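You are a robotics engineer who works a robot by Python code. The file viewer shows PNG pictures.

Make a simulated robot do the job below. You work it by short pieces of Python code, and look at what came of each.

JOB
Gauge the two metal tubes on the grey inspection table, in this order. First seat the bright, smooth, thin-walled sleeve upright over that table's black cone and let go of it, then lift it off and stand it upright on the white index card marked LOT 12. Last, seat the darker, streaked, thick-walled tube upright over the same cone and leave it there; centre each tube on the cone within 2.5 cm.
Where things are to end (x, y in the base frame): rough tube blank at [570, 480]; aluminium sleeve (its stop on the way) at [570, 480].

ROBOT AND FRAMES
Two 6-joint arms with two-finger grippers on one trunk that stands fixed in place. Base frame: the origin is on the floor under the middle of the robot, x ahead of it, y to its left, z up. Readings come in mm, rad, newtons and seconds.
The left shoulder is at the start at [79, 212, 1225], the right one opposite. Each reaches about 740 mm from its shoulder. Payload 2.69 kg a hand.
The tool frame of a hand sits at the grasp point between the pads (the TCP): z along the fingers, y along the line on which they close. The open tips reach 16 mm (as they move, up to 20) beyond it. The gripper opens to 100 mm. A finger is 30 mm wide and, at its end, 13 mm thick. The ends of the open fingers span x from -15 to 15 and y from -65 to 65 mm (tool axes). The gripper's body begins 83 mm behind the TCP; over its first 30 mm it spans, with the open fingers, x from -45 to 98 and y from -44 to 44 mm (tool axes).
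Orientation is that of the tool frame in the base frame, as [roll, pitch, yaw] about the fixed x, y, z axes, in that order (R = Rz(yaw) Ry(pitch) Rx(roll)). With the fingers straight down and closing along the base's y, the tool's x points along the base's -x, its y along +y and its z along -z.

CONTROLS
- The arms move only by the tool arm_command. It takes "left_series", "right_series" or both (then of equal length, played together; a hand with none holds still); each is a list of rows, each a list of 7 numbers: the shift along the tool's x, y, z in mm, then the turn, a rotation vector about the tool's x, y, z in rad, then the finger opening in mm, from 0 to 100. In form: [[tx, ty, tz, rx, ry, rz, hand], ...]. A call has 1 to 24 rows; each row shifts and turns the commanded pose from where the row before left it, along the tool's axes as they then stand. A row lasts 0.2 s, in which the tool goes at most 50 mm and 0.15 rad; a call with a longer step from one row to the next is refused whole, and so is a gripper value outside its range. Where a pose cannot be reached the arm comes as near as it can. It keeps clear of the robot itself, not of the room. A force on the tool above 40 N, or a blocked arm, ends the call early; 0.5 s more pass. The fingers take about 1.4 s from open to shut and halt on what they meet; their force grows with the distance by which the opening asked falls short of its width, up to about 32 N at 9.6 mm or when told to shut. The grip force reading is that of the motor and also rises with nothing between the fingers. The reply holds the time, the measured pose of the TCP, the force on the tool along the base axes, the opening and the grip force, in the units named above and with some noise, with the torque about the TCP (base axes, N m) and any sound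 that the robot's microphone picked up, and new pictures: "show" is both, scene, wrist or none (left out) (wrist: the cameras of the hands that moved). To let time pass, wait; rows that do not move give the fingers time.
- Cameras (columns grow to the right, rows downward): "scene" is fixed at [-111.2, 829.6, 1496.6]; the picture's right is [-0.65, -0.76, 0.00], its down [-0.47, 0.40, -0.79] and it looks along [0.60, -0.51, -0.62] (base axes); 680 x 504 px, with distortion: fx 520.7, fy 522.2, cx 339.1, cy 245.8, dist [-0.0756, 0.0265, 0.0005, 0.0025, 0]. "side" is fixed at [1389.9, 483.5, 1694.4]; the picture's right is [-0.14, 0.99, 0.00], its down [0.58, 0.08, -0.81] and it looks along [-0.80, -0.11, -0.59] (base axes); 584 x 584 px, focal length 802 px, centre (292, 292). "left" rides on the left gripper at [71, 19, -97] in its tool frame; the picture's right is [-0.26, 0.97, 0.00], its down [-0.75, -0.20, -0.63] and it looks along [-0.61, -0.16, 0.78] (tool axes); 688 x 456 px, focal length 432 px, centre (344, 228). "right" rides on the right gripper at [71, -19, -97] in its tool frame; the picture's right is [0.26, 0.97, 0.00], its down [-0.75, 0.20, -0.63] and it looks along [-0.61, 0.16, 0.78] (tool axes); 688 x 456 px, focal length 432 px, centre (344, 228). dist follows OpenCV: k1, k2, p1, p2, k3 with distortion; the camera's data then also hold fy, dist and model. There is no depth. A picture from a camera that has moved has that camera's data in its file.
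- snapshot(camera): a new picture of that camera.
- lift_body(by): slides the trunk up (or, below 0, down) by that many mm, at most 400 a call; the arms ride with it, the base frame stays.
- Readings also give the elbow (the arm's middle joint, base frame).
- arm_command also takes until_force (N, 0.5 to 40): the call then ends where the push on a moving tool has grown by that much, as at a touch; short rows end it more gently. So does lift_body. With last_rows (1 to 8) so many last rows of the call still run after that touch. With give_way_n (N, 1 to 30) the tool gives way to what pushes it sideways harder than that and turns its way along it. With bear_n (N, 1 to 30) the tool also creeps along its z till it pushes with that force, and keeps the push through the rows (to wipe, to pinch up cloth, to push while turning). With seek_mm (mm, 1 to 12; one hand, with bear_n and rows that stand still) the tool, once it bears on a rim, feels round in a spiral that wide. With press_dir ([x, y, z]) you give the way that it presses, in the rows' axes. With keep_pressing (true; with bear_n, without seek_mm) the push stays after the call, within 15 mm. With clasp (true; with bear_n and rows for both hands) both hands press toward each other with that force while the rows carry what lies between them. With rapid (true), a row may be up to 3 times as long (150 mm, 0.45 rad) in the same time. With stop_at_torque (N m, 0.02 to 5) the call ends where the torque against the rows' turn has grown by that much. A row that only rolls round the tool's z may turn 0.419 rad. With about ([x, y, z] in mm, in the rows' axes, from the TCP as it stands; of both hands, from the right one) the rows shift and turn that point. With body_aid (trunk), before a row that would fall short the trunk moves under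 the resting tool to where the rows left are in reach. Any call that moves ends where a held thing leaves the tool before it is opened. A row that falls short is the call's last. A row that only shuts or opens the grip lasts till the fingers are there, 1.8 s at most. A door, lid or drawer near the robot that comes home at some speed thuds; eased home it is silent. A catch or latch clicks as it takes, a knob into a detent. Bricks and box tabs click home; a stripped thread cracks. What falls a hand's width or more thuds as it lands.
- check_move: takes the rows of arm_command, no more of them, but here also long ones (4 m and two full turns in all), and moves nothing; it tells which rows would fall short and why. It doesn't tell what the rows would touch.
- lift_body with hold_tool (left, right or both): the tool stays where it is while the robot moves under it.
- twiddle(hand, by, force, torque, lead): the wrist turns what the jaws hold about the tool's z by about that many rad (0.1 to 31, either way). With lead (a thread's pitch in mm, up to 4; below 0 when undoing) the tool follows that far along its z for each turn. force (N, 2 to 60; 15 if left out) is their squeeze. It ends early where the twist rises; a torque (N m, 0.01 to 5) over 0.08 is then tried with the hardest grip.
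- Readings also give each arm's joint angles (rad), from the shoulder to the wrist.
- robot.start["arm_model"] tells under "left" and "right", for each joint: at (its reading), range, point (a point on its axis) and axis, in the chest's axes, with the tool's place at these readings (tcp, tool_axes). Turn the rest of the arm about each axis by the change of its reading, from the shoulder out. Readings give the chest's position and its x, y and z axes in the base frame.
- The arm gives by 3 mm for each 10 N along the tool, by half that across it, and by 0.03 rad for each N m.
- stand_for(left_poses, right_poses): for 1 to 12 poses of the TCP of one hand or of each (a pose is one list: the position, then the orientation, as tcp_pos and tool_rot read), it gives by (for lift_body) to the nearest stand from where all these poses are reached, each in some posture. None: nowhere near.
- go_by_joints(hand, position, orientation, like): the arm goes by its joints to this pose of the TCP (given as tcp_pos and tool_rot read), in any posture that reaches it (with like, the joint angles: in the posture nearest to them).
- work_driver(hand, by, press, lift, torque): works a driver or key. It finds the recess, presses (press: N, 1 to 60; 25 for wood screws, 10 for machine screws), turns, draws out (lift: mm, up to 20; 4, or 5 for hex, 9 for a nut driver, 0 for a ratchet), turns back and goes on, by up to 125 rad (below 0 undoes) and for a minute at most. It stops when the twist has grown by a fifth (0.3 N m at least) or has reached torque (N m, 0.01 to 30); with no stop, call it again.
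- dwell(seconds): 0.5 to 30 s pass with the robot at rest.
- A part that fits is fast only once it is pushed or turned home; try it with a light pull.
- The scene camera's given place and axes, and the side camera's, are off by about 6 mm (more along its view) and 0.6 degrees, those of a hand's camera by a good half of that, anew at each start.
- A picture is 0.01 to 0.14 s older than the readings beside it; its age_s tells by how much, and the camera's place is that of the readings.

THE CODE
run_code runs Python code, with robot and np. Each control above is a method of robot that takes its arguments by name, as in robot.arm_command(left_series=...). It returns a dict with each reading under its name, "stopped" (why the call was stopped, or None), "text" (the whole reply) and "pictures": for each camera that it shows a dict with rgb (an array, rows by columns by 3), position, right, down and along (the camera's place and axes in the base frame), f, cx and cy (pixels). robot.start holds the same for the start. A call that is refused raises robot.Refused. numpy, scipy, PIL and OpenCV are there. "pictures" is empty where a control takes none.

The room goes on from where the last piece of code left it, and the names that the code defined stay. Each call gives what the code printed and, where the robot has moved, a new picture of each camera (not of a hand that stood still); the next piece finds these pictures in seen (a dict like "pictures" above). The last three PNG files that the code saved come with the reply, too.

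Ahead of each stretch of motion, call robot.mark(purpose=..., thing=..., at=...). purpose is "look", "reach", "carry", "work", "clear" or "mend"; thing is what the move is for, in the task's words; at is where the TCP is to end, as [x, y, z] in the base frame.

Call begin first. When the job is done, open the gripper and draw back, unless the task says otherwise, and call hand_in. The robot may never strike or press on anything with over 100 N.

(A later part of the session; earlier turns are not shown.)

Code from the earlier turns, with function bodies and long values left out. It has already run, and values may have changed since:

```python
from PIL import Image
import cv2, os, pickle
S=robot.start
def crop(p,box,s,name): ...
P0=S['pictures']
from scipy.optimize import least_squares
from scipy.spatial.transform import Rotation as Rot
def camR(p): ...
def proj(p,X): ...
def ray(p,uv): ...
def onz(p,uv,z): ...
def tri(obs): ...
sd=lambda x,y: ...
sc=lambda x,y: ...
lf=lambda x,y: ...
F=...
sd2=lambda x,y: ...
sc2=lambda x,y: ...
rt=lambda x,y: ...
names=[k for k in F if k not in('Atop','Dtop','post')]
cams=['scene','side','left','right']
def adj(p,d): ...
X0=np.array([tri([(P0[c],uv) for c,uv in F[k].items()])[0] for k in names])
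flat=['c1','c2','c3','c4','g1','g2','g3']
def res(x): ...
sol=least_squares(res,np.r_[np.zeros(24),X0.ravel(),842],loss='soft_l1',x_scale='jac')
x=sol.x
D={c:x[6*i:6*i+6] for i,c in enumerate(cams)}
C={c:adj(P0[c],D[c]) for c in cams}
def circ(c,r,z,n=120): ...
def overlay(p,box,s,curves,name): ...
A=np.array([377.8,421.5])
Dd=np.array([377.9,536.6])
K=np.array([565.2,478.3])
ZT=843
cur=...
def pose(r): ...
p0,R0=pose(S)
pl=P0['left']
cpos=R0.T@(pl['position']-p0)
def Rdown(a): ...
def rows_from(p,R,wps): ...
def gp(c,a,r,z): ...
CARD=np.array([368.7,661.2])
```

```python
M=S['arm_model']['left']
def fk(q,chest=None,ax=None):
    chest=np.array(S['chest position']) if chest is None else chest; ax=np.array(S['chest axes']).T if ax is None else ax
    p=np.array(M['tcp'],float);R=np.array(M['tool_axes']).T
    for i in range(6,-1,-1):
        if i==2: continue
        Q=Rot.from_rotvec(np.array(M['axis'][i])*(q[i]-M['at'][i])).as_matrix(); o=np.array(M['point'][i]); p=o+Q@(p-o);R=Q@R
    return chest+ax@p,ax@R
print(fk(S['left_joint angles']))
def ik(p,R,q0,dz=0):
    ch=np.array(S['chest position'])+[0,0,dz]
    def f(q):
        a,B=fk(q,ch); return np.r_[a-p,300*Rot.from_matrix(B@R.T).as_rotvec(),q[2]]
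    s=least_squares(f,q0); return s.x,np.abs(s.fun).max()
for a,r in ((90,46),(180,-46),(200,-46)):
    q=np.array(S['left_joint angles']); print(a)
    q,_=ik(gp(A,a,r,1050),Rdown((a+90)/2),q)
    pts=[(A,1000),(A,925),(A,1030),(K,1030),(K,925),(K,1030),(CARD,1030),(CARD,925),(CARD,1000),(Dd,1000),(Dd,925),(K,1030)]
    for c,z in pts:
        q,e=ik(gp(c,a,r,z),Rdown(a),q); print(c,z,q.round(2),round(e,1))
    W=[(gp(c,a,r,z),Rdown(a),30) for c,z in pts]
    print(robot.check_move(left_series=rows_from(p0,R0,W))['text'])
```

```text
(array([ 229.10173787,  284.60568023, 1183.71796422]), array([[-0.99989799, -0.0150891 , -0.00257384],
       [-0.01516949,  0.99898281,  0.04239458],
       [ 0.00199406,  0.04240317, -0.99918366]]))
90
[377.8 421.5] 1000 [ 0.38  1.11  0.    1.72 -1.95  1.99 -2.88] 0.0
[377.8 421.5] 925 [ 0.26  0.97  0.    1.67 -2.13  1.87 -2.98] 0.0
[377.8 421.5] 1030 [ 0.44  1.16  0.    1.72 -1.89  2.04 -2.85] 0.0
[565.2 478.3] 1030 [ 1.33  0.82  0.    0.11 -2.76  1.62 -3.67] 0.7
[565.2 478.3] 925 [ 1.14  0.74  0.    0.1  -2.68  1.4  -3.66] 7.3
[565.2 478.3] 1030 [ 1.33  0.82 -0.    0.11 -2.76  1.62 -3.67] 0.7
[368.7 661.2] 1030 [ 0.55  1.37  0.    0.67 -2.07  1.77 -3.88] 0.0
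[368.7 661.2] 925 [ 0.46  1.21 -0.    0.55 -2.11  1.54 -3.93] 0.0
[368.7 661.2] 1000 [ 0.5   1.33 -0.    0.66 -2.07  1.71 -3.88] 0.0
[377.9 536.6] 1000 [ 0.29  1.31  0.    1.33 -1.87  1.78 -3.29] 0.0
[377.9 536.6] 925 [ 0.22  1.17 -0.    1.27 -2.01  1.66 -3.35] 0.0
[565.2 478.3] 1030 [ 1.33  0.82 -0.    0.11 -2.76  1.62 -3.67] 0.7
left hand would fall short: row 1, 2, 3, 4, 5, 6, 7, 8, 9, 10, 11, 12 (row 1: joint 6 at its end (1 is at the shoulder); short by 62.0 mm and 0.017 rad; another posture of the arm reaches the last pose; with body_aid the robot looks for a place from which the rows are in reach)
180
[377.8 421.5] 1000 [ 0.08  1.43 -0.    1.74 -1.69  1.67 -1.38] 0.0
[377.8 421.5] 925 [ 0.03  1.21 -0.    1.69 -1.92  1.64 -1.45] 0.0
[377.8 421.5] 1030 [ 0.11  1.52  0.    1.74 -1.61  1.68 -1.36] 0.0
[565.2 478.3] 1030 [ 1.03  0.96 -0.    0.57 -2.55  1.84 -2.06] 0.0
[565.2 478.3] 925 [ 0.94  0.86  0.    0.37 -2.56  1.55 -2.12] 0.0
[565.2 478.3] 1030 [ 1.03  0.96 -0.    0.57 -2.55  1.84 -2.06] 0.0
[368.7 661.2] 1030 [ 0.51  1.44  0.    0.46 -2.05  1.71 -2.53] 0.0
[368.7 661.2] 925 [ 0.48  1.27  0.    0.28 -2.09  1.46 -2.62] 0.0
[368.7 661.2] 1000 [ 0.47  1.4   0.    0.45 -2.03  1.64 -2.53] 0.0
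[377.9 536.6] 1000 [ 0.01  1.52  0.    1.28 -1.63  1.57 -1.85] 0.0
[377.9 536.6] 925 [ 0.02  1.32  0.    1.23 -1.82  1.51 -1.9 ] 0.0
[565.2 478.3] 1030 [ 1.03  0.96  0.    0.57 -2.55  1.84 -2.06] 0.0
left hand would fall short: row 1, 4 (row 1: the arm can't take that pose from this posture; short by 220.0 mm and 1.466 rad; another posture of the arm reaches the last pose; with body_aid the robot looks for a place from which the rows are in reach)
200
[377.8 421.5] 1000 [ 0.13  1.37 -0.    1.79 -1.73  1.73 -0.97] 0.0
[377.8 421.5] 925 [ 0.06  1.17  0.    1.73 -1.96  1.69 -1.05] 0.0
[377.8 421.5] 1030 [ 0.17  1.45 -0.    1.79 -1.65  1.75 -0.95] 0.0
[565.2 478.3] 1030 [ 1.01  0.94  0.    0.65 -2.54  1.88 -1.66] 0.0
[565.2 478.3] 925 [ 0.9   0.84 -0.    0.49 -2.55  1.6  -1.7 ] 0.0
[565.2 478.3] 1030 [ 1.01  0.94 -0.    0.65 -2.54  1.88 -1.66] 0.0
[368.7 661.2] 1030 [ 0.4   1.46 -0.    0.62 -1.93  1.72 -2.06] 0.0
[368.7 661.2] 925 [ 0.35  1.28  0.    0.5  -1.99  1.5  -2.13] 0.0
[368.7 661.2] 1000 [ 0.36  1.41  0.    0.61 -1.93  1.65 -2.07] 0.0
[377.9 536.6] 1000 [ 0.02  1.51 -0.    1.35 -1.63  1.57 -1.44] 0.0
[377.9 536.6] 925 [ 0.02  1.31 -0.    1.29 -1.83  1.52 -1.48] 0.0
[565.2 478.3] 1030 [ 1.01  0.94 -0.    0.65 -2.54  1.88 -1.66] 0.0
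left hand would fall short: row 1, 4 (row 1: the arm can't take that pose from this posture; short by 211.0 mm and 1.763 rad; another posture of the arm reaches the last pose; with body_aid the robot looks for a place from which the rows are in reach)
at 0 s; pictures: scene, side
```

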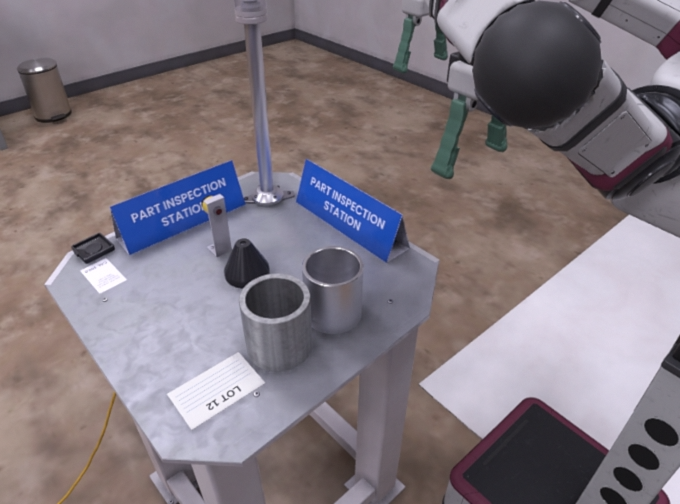

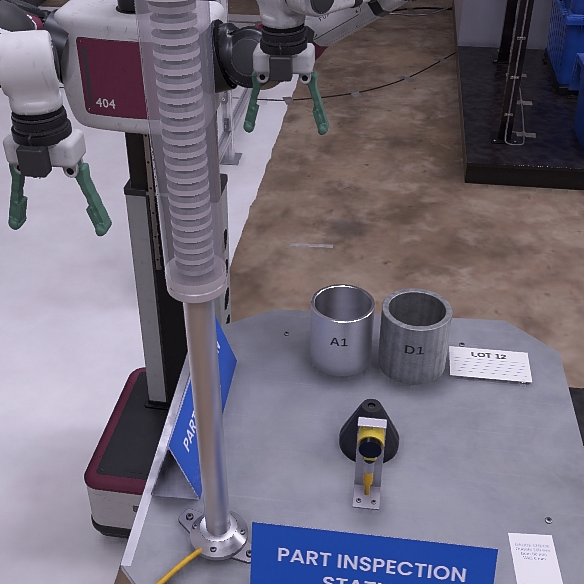

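```python
def smooth(pts,rad=30):
    pts=[np.array(p,float) for p in pts]; out=[pts[0]]
    for i in range(1,len(pts)-1):
        a,b,c=pts[i-1:i+2]; la,lc=np.linalg.norm(a-b),np.linalg.norm(c-b)
        ra=min(rad,la*(1 if i==1 else .5)); rc=min(rad,lc*(1 if i==len(pts)-2 else .5))
        u=b+(a-b)/la*ra; v=b+(c-b)/lc*rc
        out+=[(1-t)**2*u+2*t*(1-t)*b+t*t*v for t in np.linspace(0,1,15)]
    out.append(pts[-1]); return np.array(out)
def plan(p,R,pts,R1,h,n,rad=30,ramp=3,turn=(0,1)):
    P=smooth([p]+list(pts),rad); s=np.r_[0,np.cumsum(np.linalg.norm(np.diff(P,axis=0),axis=1))]
    w=np.array([min(1,(i+1)/(ramp+.5),(n-i)/(ramp+.5)) for i in range(n)]); t=np.cumsum(w)/w.sum()
    rv=Rot.from_matrix(R1@R.T).as_rotvec(); W=[]
    for ti in t:
        k=np.clip((ti-turn[0])/(turn[1]-turn[0]),0,1)
        W.append((np.array([np.interp(ti*s[-1],s,P[:,j]) for j in range(3)]),Rot.from_rotvec(rv*k).as_matrix()@R,h))
    return rows_from(p,R,W)
last=S
def rep(r):
    global last; last=r
    print('stopped',r['stopped'],'t',r['time']); 
    for k in ['left_tcp_pos','left_tool_rot','left_ft_force','left_ft_torque','left_gripper_width','left_finger_force','left_joint angles','chest position']: print(' ',k,r.get(k))
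    for l in r['text'].splitlines():
        if not l.startswith(('left_','right_','time','chest','trunk')): print(' *',l)
AY=190; RG=Rdown(AY)
hov=gp(A+[1,0],AY,-46,995)
rows=plan(p0,R0,[hov+[0,0,45],hov],RG,36,17,rad=45)
print(np.round(rows,2)); print(robot.check_move(left_series=rows)['text'])
```

```text
[[-2.490e+00  2.320e+00  3.370e+00  0.000e+00  0.000e+00 -3.000e-02
   3.600e+01]
 [-5.140e+00  4.480e+00  6.740e+00  0.000e+00  0.000e+00 -7.000e-02
   3.600e+01]
 [-8.160e+00  6.180e+00  1.011e+01  0.000e+00  0.000e+00 -1.000e-01
   3.600e+01]
 [-1.022e+01  6.210e+00  1.177e+01  0.000e+00  0.000e+00 -1.200e-01
   3.600e+01]
 [-1.090e+01  4.950e+00  1.175e+01  0.000e+00  0.000e+00 -1.200e-01
   3.600e+01]
 [-1.143e+01  3.630e+00  1.173e+01  0.000e+00  0.000e+00 -1.200e-01
   3.600e+01]
 [-1.180e+01  2.250e+00  1.172e+01  0.000e+00  0.000e+00 -1.200e-01
   3.600e+01]
 [-1.200e+01  8.300e-01  1.170e+01  0.000e+00  0.000e+00 -1.200e-01
   3.600e+01]
 [-1.203e+01 -5.900e-01  1.169e+01  0.000e+00  0.000e+00 -1.200e-01
   3.600e+01]
 [-1.188e+01 -2.010e+00  1.167e+01  0.000e+00  0.000e+00 -1.200e-01
   3.600e+01]
 [-1.146e+01 -3.380e+00  1.178e+01  0.000e+00  0.000e+00 -1.200e-01
   3.600e+01]
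 [-9.630e+00 -4.150e+00  1.308e+01  0.000e+00  0.000e+00 -1.200e-01
   3.600e+01]
 [-7.140e+00 -4.170e+00  1.457e+01  0.000e+00  0.000e+00 -1.200e-01
   3.600e+01]
 [-4.530e+00 -3.440e+00  1.576e+01  0.000e+00  0.000e+00 -1.200e-01
   3.600e+01]
 [-1.960e+00 -1.910e+00  1.411e+01  0.000e+00  0.000e+00 -1.000e-01
   3.600e+01]
 [-5.000e-01 -6.000e-01  9.550e+00  0.000e+00  0.000e+00 -7.000e-02
   3.600e+01]
 [-7.000e-02 -1.000e-01  4.790e+00  0.000e+00  0.000e+00 -3.000e-02
   3.600e+01]]
left hand would fall short: row 3 (row 3: joint 5 at its end (1 is at the shoulder); short by 15.0 mm and 0.105 rad; another posture of the arm reaches the last pose; with body_aid the robot looks for a place from which the rows are in reach)
at 0 s; pictures: scene, side
```

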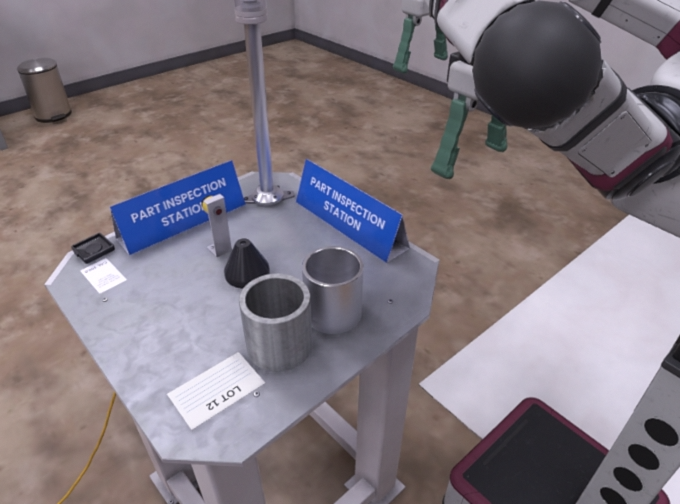

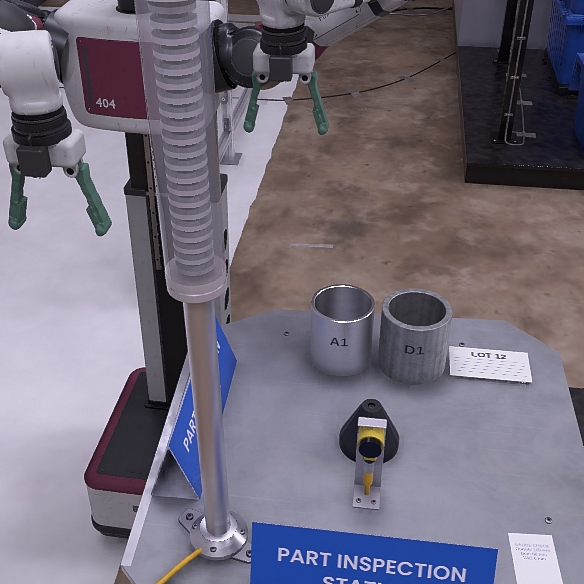

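```python
np.set_printoptions(suppress=True,linewidth=150)
pm,Rm=fk(S['left_joint angles']); RC=R0@Rm.T; u,_,vt=np.linalg.svd(RC); RC=u@vt; tC=p0-RC@pm
def ik2(p,R,q0): return ik(RC.T@(p-tC),RC.T@R,q0)
def walk(p,R,rows):
    out=[]
    for r in rows:
        p=p+R@np.array(r[:3]);R=R@Rot.from_rotvec(r[3:6]).as_matrix();out.append((p,R))
    return out
q=np.array(S['left_joint angles'])
for p,R in walk(p0,R0,rows):
    q,e=ik2(p,R,q);print(p.round(),q.round(2),round(e,1))
for n,turn in [(17,(0,1)),(16,(0,1)),(18,(0,1)),(18,(0.08,1)),(19,(0.15,1)),(19,(0,.85))]:
    rr=plan(p0,R0,[hov+[0,0,45],hov],RG,36,n,rad=45,turn=turn)
    print(n,turn,np.abs(np.array(rr)[:,5]).max(),robot.check_move(left_series=rr)['text'])
```

```text
[ 233.  313. 1177.] [ 0.41  2.1   0.    2.27 -0.93  1.58 -2.39] 0.0
[ 238.  318. 1170.] [ 0.39  2.07 -0.    2.26 -0.97  1.59 -2.32] 0.0
[ 245.  326. 1160.] [ 0.36  2.02 -0.    2.24 -1.02  1.6  -2.22] 0.0
[ 254.  334. 1148.] [ 0.32  1.97  0.    2.22 -1.08  1.61 -2.12] 0.0
[ 262.  343. 1137.] [ 0.28  1.93  0.    2.19 -1.14  1.61 -2.03] 0.0
[ 271.  351. 1125.] [ 0.23  1.92  0.    2.16 -1.18  1.58 -1.95] 0.0
[ 279.  360. 1114.] [ 0.14  1.95 -0.    2.12 -1.2   1.51 -1.89] 0.0
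[ 288.  368. 1102.] [ 0.03  2.01 -0.    2.08 -1.2   1.41 -1.84] 0.0
[ 297.  377. 1090.] [-0.08  2.07 -0.    2.04 -1.18  1.3  -1.79] 0.0
[ 305.  385. 1079.] [-0.19  2.13  0.    2.   -1.15  1.19 -1.74] 0.0
[ 314.  394. 1067.] [-0.3   2.19 -0.    1.95 -1.1   1.09 -1.69] 0.0
[ 321.  401. 1054.] [-0.41  2.24  0.    1.91 -1.06  0.99 -1.64] 0.0
[ 327.  407. 1039.] [-0.51  2.29  0.    1.88 -1.    0.9  -1.58] 0.0
[ 331.  411. 1023.] [-0.61  2.33  0.    1.86 -0.95  0.8  -1.51] 0.0
[ 333.  413. 1009.] [-0.69  2.37  0.    1.85 -0.91  0.72 -1.45] 0.0
[ 333.  413. 1000.] [-0.74  2.39 -0.    1.84 -0.88  0.67 -1.4 ] 0.0
[333. 414. 995.] [-0.76  2.4   0.    1.84 -0.86  0.65 -1.38] 0.0
17 (0, 1) 0.11987900908919244 left hand would fall short: row 3 (row 3: joint 5 at its end (1 is at the shoulder); short by 15.0 mm and 0.105 rad; another posture of the arm reaches the last pose; with body_aid the robot looks for a place from which the rows are in reach)
16 (0, 1) 0.12880616934051534 left hand would fall short: row 3 (row 3: the arm can't take that pose from this posture; short by 16.0 mm and 0.122 rad; another posture of the arm reaches the last pose; with body_aid the robot looks for a place from which the rows are in reach)
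18 (0, 1) 0.1121090733148929 left hand would fall short: row 3 (row 3: the arm can't take that pose from this posture; short by 12.0 mm and 0.087 rad; another posture of the arm reaches the last pose; with body_aid the robot looks for a place from which the rows are in reach)
18 (0.08, 1) 0.12185768838575328 left hand would fall short: row 3 (row 3: joint 5 at its end (1 is at the shoulder); short by 8.0 mm and 0.035 rad; another posture of the arm reaches the last pose; with body_aid the robot looks for a place from which the rows are in reach)
19 (0.15, 1) 0.12386475619445966 left hand would fall short: row 3, 7 (row 3: the arm can't take that pose from this posture; short by 10.0 mm and 0.0 rad; another posture of the arm reaches the last pose; with body_aid the robot looks for a place from which the rows are in reach)
19 (0, 0.85) 0.12386475619445968 left hand would fall short: row 3 (row 3: the arm can't take that pose from this posture; short by 10.0 mm and 0.087 rad; another posture of the arm reaches the last pose; with body_aid the robot looks for a place from which the rows are in reach)
at 0 s; pictures: scene, side
```

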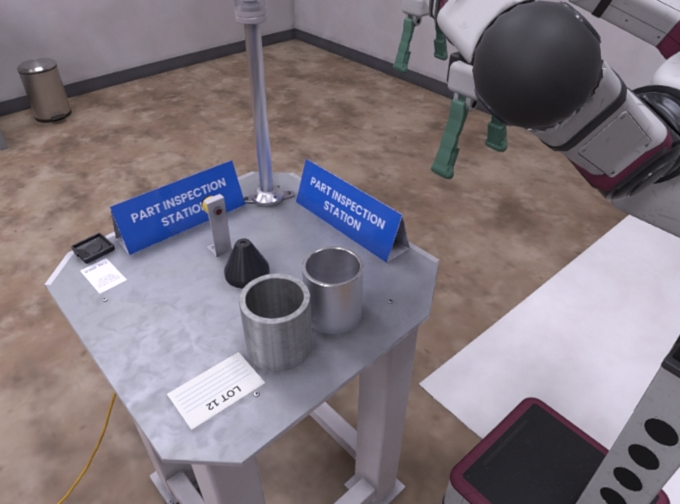

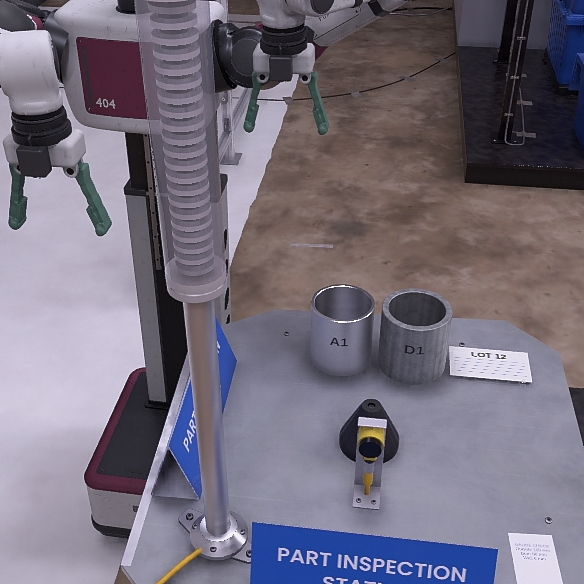

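```python
q0=np.array(S['left_joint angles'])
q1,e=ik2(hov,RG,np.array([0.13,1.37,0,1.79,-1.73,1.73,-1.1])); print(q1.round(2),e)
def fk2(q):
    a,B=fk(q); R=RC@B; u,_,vt=np.linalg.svd(R); return RC@a+tC,u@vt
n=17;ramp=3
w=np.array([min(1,(i+1)/(ramp+.5),(n-i)/(ramp+.5)) for i in range(n)]); t=np.cumsum(w)/w.sum()
W=[(*fk2(q0+(q1-q0)*ti),36) for ti in t]
def smin(q):
    J=[];a,B=fk2(q)
    for i in [0,1,3,4,5,6]:
        d=np.zeros(7);d[i]=1e-4;a2,B2=fk2(q+d);J.append(np.r_[(a2-a)/300,Rot.from_matrix(B2@B.T).as_rotvec()]/1e-4)
    return np.linalg.det(np.array(J))
for (p,R,h),ti in zip(W,t): print(p.round(),R[:,2].round(2),round(smin(q0+(q1-q0)*ti),3))
rj=rows_from(p0,R0,W); print(np.linalg.norm(np.array(rj)[:,3:6],axis=1).max()); print(robot.check_move(left_series=rj)['text'])
for via in ([300,340,1110],[310,350,1090],[320,350,1120]):
    rr=plan(p0,R0,[via,hov+[0,0,25],hov],RG,36,18,rad=80)
    print(via,robot.check_move(left_series=rr)['text'])
    q=q0
    for p,R in walk(p0,R0,rr): q,e=ik2(p,R,q); print(round(smin(q),2),end=' ')
    print(q.round(2))
```

```text
[ 0.16  1.33  0.    1.85 -1.77  1.79 -1.07] 1.1368683772161603e-13
[ 234.  313. 1178.] [ 0.    0.02 -1.  ] 0.13
[ 241.  318. 1174.] [ 0.01  0.02 -1.  ] 0.119
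[ 251.  325. 1168.] [ 0.03  0.01 -1.  ] 0.102
[ 262.  333. 1160.] [ 0.04  0.01 -1.  ] 0.079
[ 273.  341. 1151.] [ 0.05  0.   -1.  ] 0.053
[ 283.  349. 1141.] [ 0.06 -0.   -1.  ] 0.025
[ 293.  357. 1130.] [ 0.07 -0.   -1.  ] -0.006
[ 302.  365. 1118.] [ 0.07 -0.01 -1.  ] -0.04
[ 310.  372. 1105.] [ 0.07 -0.01 -1.  ] -0.076
[ 317.  380. 1091.] [ 0.07 -0.01 -1.  ] -0.114
[ 322.  387. 1076.] [ 0.07 -0.01 -1.  ] -0.155
[ 327.  393. 1061.] [ 0.06 -0.01 -1.  ] -0.197
[ 331.  400. 1044.] [ 0.05 -0.01 -1.  ] -0.241
[ 333.  405. 1027.] [ 0.03 -0.   -1.  ] -0.287
[ 334.  410. 1011.] [ 0.02 -0.   -1.  ] -0.327
[ 334.  412. 1000.] [ 0.01 -0.   -1.  ] -0.354
[333. 414. 995.] [-0.  0. -1.] -0.368
0.13071051314144141
left hand would fall short: row 3 (row 3: the arm can't take that pose from this posture; short by 12.0 mm and 0.087 rad; another posture of the arm reaches the last pose; with body_aid the robot looks for a place from which the rows are in reach)
[300, 340, 1110] every row is in reach
0.14 0.14 0.15 0.16 0.17 0.18 0.19 0.2 0.21 0.22 0.22 0.23 0.24 0.24 0.25 0.26 0.26 0.26 [-0.76  2.4   0.    1.84 -0.86  0.65 -1.38]
[310, 350, 1090] every row is in reach
0.13 0.13 0.14 0.15 0.16 0.17 0.18 0.2 0.21 0.22 0.23 0.24 0.24 0.25 0.25 0.26 0.26 0.26 [-0.76  2.4  -0.    1.84 -0.86  0.65 -1.38]
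[320, 350, 1120] every row is in reach
0.14 0.14 0.16 0.17 0.19 0.21 0.23 0.24 0.25 0.26 0.26 0.26 0.25 0.25 0.26 0.26 0.26 0.26 [-0.76  2.4  -0.    1.84 -0.86  0.65 -1.38]
at 0 s; pictures: scene, side
```

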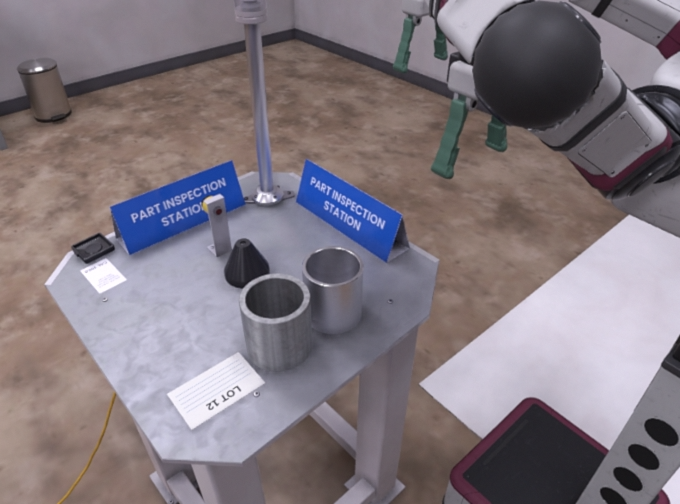

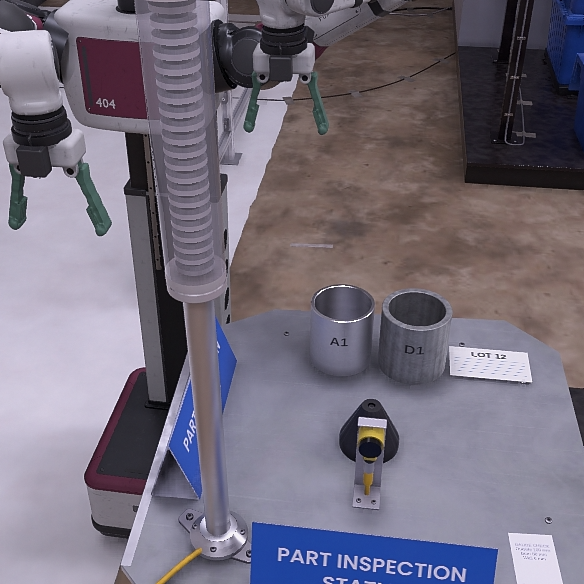

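```python
hov=gp(A+[1,0],AY,-46,1020)
q1,e=ik2(hov,RG,q1); print(q1.round(2),smin(q1))
eul=lambda R:[float(v) for v in Rot.from_matrix(R).as_euler('xyz')]
L=lambda v:[float(x) for x in v]
q1[2]=0
robot.mark(purpose='reach',thing='bright thin-walled sleeve',at=L(gp(A,AY,-46,927)))
rep(robot.go_by_joints(hand='left',position=L(hov),orientation=eul(RG),like=L(q1)))
print(hov,eul(RG))
```

```text
[ 0.2   1.39  0.    1.86 -1.7   1.81 -1.05] -0.3245225621885106
stopped None t 2.6
  left_tcp_pos [333.1, 412.2, 1019.4]
  left_tool_rot [3.141, -0.002, -1.395]
  left_ft_force [0.0, 0.6, 0.3]
  left_ft_torque [0.01, -0.01, -0.01]
  left_gripper_width 99.9
  left_finger_force 0.1
  left_joint angles [0.204, 1.393, 0.0, 1.855, -1.7, 1.812, -1.052]
  chest position [0.7, 26.3, 1225.5]
[ 333.49884336  413.51218383 1020.        ] [3.141592653589793, 0.0, -1.3962634015954636]
at 3 s; pictures: scene, right, left, side
```

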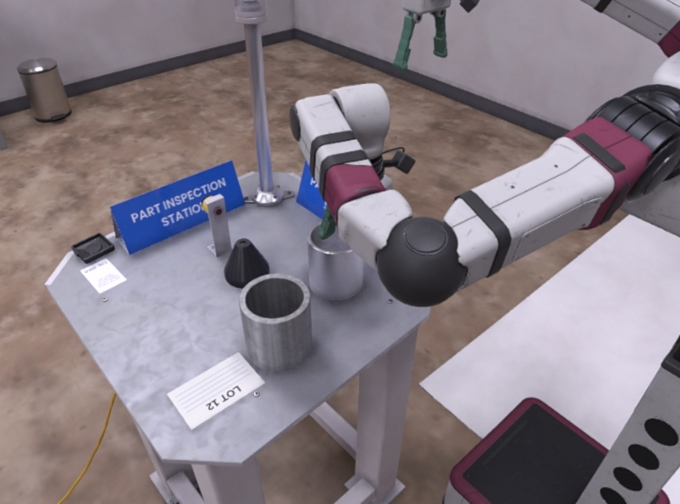

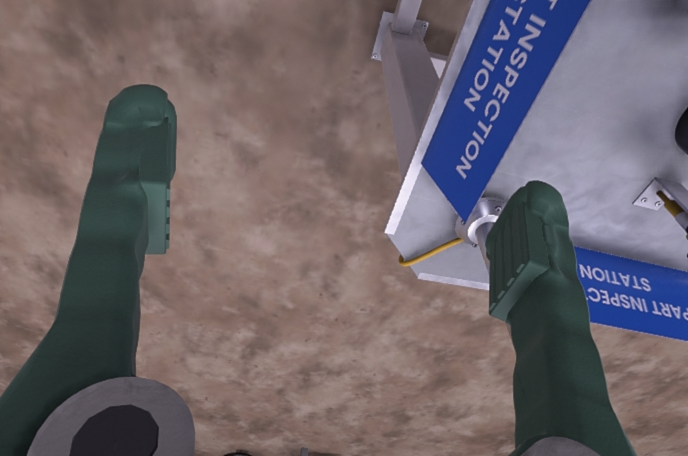

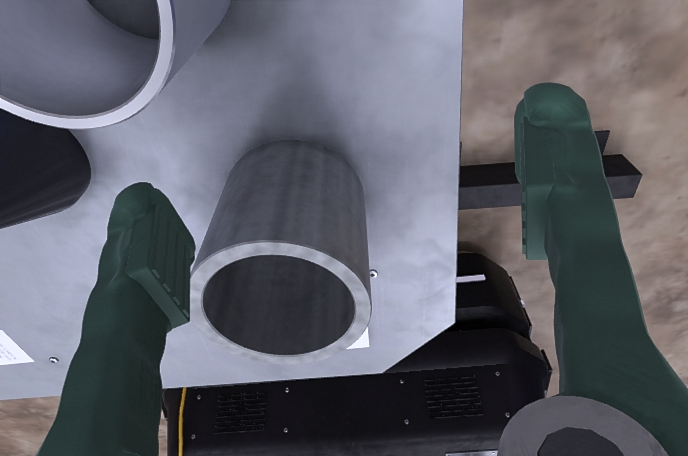

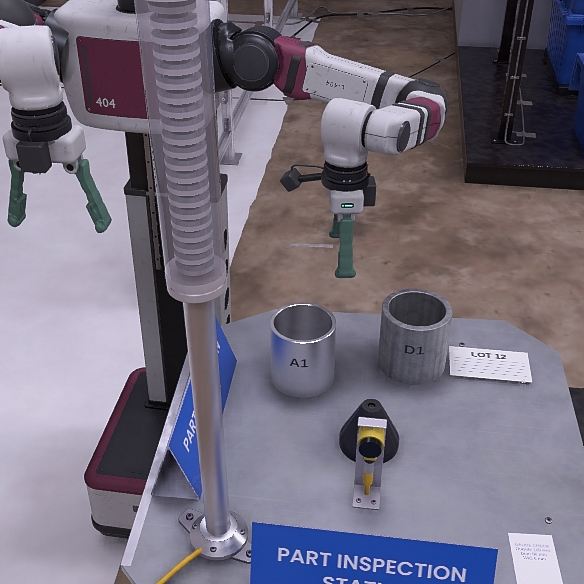

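```python
P1=dict(seen)
print(last['text'])
r=robot.snapshot(camera='side'); Ps=r['pictures']['side']
print(np.abs(Ps['rgb'][290:400,260:350].astype(float)-P1['side']['rgb'][290:400,260:350]).mean())
crop(P1['side'],(240,190,480,430),4,'a.png')
crop(P1['scene'],(220,180,400,380),5,'b.png')
crop(P1['left'],(0,0,440,400),3,'c.png')
```

```text
time: 2.6
left_tcp_pos: [333.1, 412.2, 1019.4]
left_tool_rot: [3.141, -0.002, -1.395]
left_ft_force: [0.0, 0.6, 0.3]
left_ft_torque: [0.01, -0.01, -0.01]
left_gripper_width: 99.9
left_finger_force: 0.1
left_joint angles: [0.204, 1.393, 0.0, 1.855, -1.7, 1.812, -1.052]
left_elbow: [125.1, 493.6, 1182.6]
right_tcp_pos: [544.5, 62.2, 1174.6]
right_tool_rot: [-3.14, 0.017, -3.135]
right_ft_force: [0.6, -0.4, 0.2]
right_ft_torque: [-0.02, 0.0, -0.01]
right_gripper_width: 100.1
right_finger_force: 0.0
right_joint angles: [1.93, 0.035, 0.0, -0.005, -2.733, 1.792, -2.777]
right_elbow: [337.8, -94.0, 1342.2]
trunk travel left (down, up): [-781.0, 159.0]
chest position: [0.7, 26.3, 1225.5]
chest axes: [[1.0, 0.0, -0.0004], [0.0, 0.9998, -0.0218], [0.0004, 0.0218, 0.9998]]
0.7928282828282829
at 3 s; pictures: a.png, b.png, c.png
```

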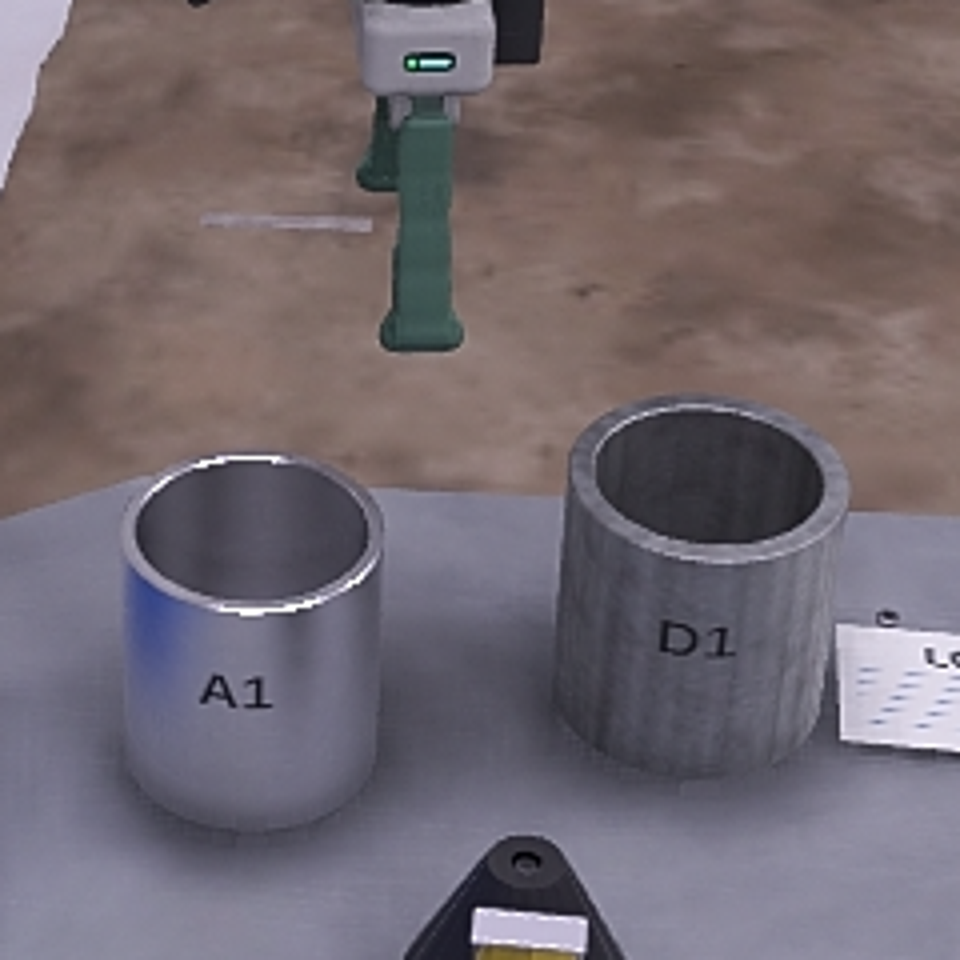

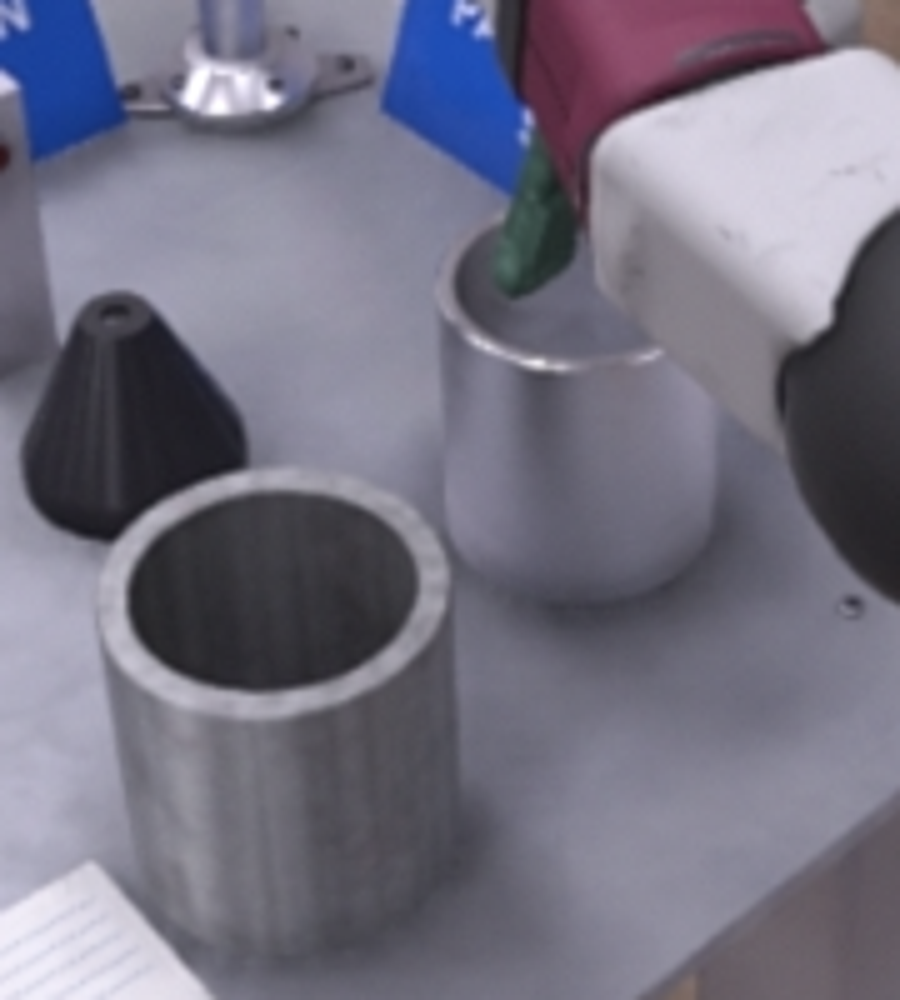

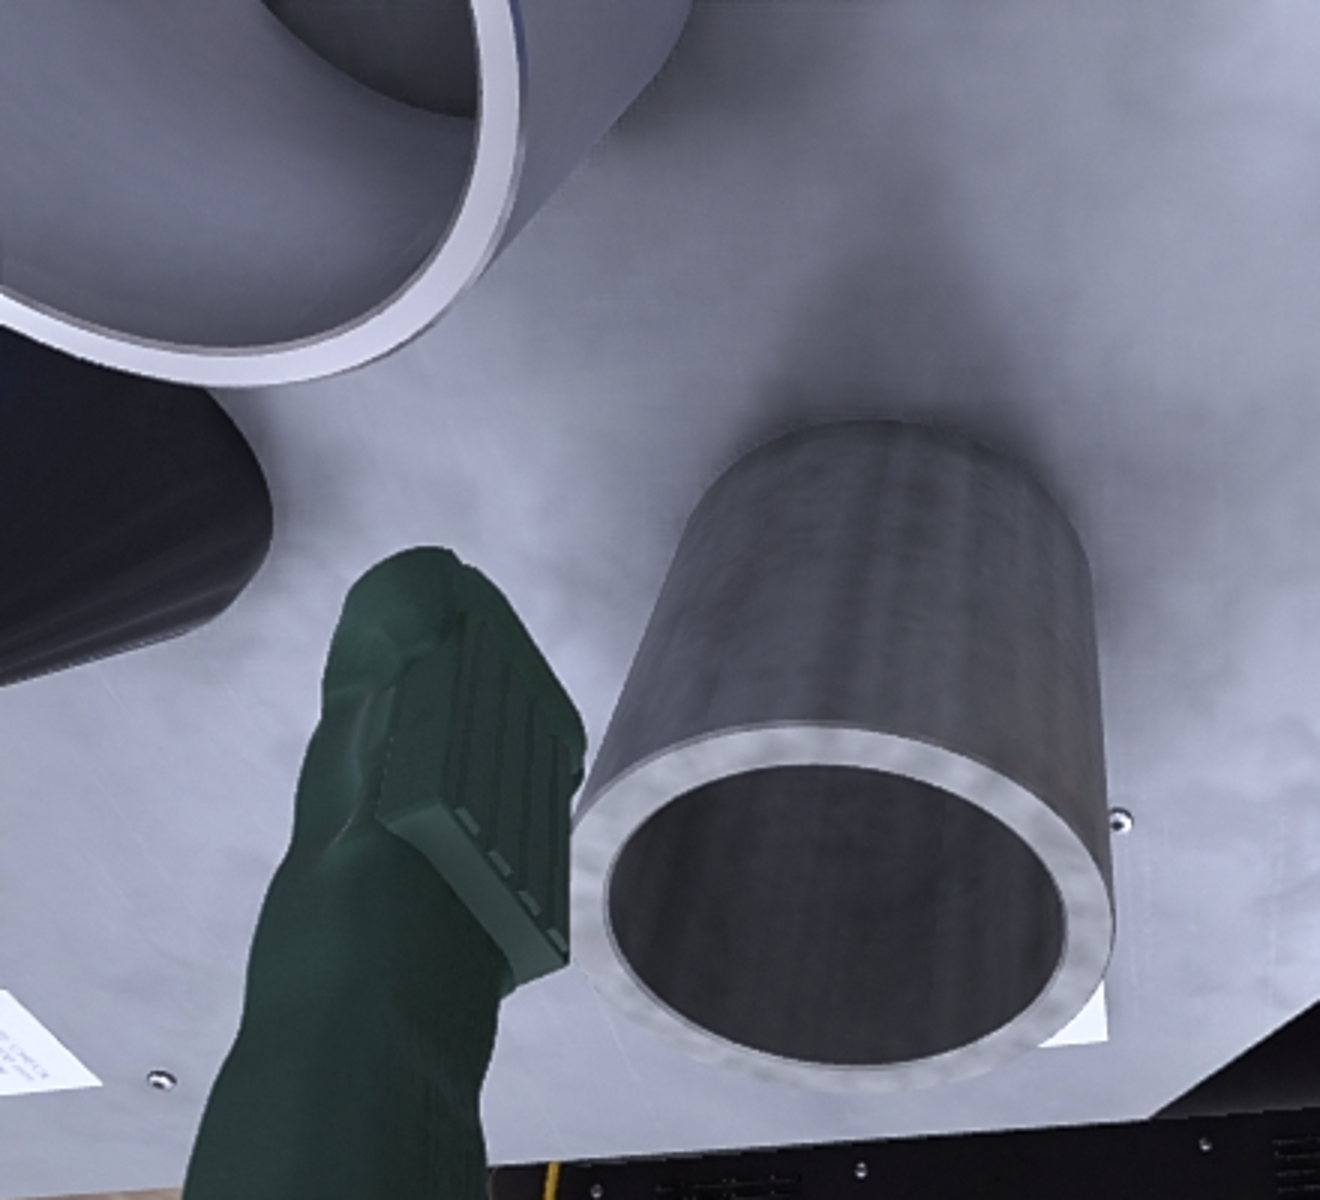

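```python
V={'scene':(P0['scene'],'scene'),'side':(P0['side'],'side'),'left':(P0['left'],'left'),'right':(P0['right'],'right'),'left1':(P1['left'],'left')}
l1=lambda x,y:(x/3,y/3)
F['s1']['left1']=l1(1120,822);F['s3']['left1']=l1(161,1080);F['c4']['left1']=l1(1108,1040);F['g2']['left1']=l1(103,1085);F['g1']['left1']=l1(5,991)
sd3=lambda x,y:(240+x/4,190+y/4); sc3=lambda x,y:(220+x/5,180+y/5)
# (view, centre, radius name, z name, points)
E=[('left1','D','rDi','zD',[l1(*p) for p in [(820,764),(700,790),(606,900),(697,1015),(870,1066),(1003,1033),(1069,935),(1000,820)]]),
('left1','D','rDo','zT',[l1(*p) for p in [(870,420),(760,447),(710,490),(980,437),(1060,500),(1085,550)]]),
('left1','A1','rAm','zA',[l1(*p) for p in [(500,65),(487,205),(425,302),(340,355),(235,372),(100,350),(0,310)]]),
('left1','A1','rAo','zT',[l1(*p) for p in [(688,20),(670,55)]]),
('left1','A1','rAi','zT',[l1(*p) for p in [(265,5),(350,80),(470,118)]]),
('left1','K','rK','zT',[l1(*p) for p in [(225,410),(260,465),(273,520)]]),
('left','A0','rAm','zA',[lf(*p) for p in [(335,329),(240,358),(170,425),(140,500),(170,580),(260,616),(350,598)]]),
('left','A0','rAo','zT',[lf(*p) for p in [(235,187),(140,218),(72,330)]]),
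('left','D','rDi','zD',[lf(*p) for p in [(800,229),(690,262),(600,340),(670,526),(780,497),(860,432)]]),
('left','D','rDo','zT',[lf(*p) for p in [(600,81),(500,115),(420,195)]]),
('side','A0','rAm','zA',[sd(*p) for p in [(208,103),(92,172),(215,246),(334,178),(125,122),(300,225)]]),
('scene','A0','rAm','zA',[sc(*p) for p in [(735,272),(616,345),(725,422),(847,345)]]),
('side','A1','rAm','zA',[sd3(*p) for p in [(252,458),(128,530),(255,607),(377,530)]]),
('side','A1','rAo','zT',[sd3(*p) for p in [(250,830),(170,810),(335,808)]]),
('scene','A1','rAm','zA',[sc3(*p) for p in [(445,283),(480,337),(560,364),(650,352),(475,228)]]),
('scene','A1','rAo','zT',[sc3(*p) for p in [(580,603),(490,578),(670,580)]]),
('side','D','rDi','zD',[sd(*p) for p in [(505,126),(394,192),(515,267),(626,203)]]),
('scene','D','rDi','zD',[sc(*p) for p in [(505,391),(382,478),(492,554),(617,467)]]),
('side','D','rDo','zT',[sd(*p) for p in [(495,495),(400,465),(590,467)]]),
('scene','K','rK','zT',[sc(*p) for p in [(360,430),(320,413)]]),
('side','K','rK','zT',[sd(*p) for p in [(255,803),(220,775),(385,805),(418,775)]]),
]
G0=dict(Dx=378,Dy=536.6,A0x=378,A0y=421.5,A1x=430,A1y=365,rDi=44,rDo=53.5,rAm=47,rAo=50,rAi=44,rK=42,zD=949,zA=949,zT=843)
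def BA():
    global G,D,XX
    gk=list(G0); N=len(names)
    def res(x,show=False):
        r=[]
        for i,c in enumerate(cams):
            d=x[6*i:6*i+6]; s=1 if i<2 else .55
            r+=list(d[:3]/(np.array([3,3,5])*s))+list(d[3:]/(0.006*s))
        C={v:adj(p,x[6*cams.index(c):6*cams.index(c)+6]) for v,(p,c) in V.items()}
        X=x[24:24+3*N].reshape(-1,3); g=dict(zip(gk,x[24+3*N:])); g['Kx'],g['Ky']=X[names.index('cone')][:2]
        for k,Xk in zip(names,X):
            for c,uv in F[k].items(): r+=list((proj(C[c],Xk)[0]-uv)/0.5)
            if k in ('c1','c4','g1','g2','g3'): r.append((Xk[2]-g['zT']-.5)/0.6)
        for v,c,rn,zn,pts in E:
            e=[(np.linalg.norm(onz(C[v],uv,g[zn])[:2]-[g[c+'x'],g[c+'y']])-g[rn]) for uv in pts]
            if show: print(v,c,rn,np.round(e,1))
            r+=[a/(0.6 if v.startswith('left') else 1) for a in e]
        return np.array(r)
    X0=np.array([tri([(V[c][0],uv) for c,uv in F[k].items()])[0] for k in names])
    s=least_squares(res,np.r_[np.zeros(24),X0.ravel(),list(G0.values())],loss='soft_l1',x_scale='jac'); x=s.x
    res(x,True); G=dict(zip(gk,x[24+3*N:])); D={c:x[6*i:6*i+6] for i,c in enumerate(cams)}; XX=dict(zip(names,x[24:24+3*N].reshape(-1,3)))
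    print(s.cost,{k:round(float(v),1) for k,v in G.items()}); print(x[:24].reshape(4,6).round(4))
    for k in ['cone','c1','c2','c3','c4','s1','s2','s3']: print(k,XX[k].round(1))
BA()
```

```text
left1 D rDi [ 0.2 -0.3  0.8 -2.7 -0.4  0.1 -0.4 -0.6]
left1 D rDo [ 0.1  0.4  0.2  1.4  0.6 -0.5]
left1 A1 rAm [-0.3 -0.1 -0.3 -0.1  0.1  0.3  0.6]
left1 A1 rAo [0.3 0.1]
left1 A1 rAi [-0.4  0.4 -0. ]
left1 K rK [0.1 0.1 0.2]
left A0 rAm [ 0.1  0.1 -0.6  0.4  0.2  0.2 -0. ]
left A0 rAo [-0.2  0.6 -0.6]
left D rDi [ 0.4  0.2 -0.4 -0.8  1.4  1.4]
left D rDo [ 0.1 -0.  -0.5]
side A0 rAm [-0.7  0.2  0.4  0.2  0.1 -0.4]
scene A0 rAm [-1.  -0.3  0.4  0.1]
side A1 rAm [-1.3  0.4 -1.2 -0.2]
side A1 rAo [-0.3 -0.  -0.8]
scene A1 rAm [-0.4 -0.4  0.5  0.4  0.8]
scene A1 rAo [ 0.5 -0.5  0.8]
side D rDi [ 0.6 -0.2  1.4  0.4]
scene D rDi [-0.3 -0.1 -0.3  0.1]
side D rDo [-0.8 -2.  -1.5]
scene K rK [-0.7 -0.8]
side K rK [ 0.6 -0.7  0.8 -0.5]
40.93658860889298 {'Dx': 380.3, 'Dy': 534.9, 'A0x': 380.4, 'A0y': 420.7, 'A1x': 438.2, 'A1y': 365.5, 'rDi': 44.2, 'rDo': 53.6, 'rAm': 46.8, 'rAo': 50.0, 'rAi': 43.5, 'rK': 42.8, 'zD': 950.7, 'zA': 949.8, 'zT': 842.8}
[[ 0.3925  0.8403 -1.7594  0.0022  0.0016  0.0033]
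 [-0.2712 -2.7949  4.2127 -0.0014  0.0015 -0.0011]
 [ 0.8534  0.5497  4.9458  0.0013 -0.0017 -0.0025]
 [-0.6742  0.9061  1.5156  0.0015  0.0026 -0.0003]]
cone [565.7 477.3 914.2]
c1 [332.6 596.1 843.5]
c2 [408.  596.5 846.5]
c3 [407.9 723.3 846.3]
c4 [332.9 723.2 843.8]
s1 [324.7 617.2 843.1]
s2 [335.  324.4 841.2]
s3 [672.7 718.  843.4]
at 3 s; pictures: none, as the robot has not moved
```

```python
A=np.array([G['A1x'],G['A1y']]);Dd=np.array([G['Dx'],G['Dy']]);K=XX['cone'][:2].copy();ZT=842.8;ZR=950
CARD=np.mean([XX[k][:2] for k in('c1','c2','c3','c4')],0)
def go(pts,h,n,R1=None,rad=30,ramp=3,extra=[],**kw):
    p,R=pose(last); rows=plan(p,R,pts,R if R1 is None else R1,h,n,rad=rad,ramp=ramp)+extra
    t=robot.check_move(left_series=rows)['text']
    if 'every row is in reach' not in t: raise RuntimeError(t)
    r=robot.arm_command(left_series=rows,**kw); rep(r); return r
def cam(pics,c): return adj(pics[c],D[c])
gA=gp(A,AY,-46,927)
robot.mark(purpose='reach',thing='bright thin-walled sleeve',at=L(gA))
r=go([gA+[0,0,72],gA+[0,0,55]],32,8,R1=RG,rad=25,ramp=2,show='both')
P2=r['pictures']; print(P2.keys(),gA)
overlay(cam(P2,'left'),(0,0,688,456),2,[circ(A,49,ZR),circ(A,45,ZR),circ(A,50,ZT),circ(Dd,44,950.7),circ(K,42.8,ZT),circ(K,12,914.2,40)],'a.png')
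```

```text
Traceback (most recent call last):
  File "code14", line 12, in <module>
    r=go([gA+[0,0,72],gA+[0,0,55]],32,8,R1=RG,rad=25,ramp=2,show='both')
  File "code14", line 7, in go
    if 'every row is in reach' not in t: raise RuntimeError(t)
                                         ^^^^^^^^^^^^^^^^^^^^^
RuntimeError: left hand would fall short: row 6 (row 6: joint 5 at its end (1 is at the shoulder); short by 8.0 mm and 0.0 rad; the last pose is in reach with the trunk moved by 50.0 mm; with body_aid the robot looks for a place from which the rows are in reach)
at 3 s; pictures: scene, side
```

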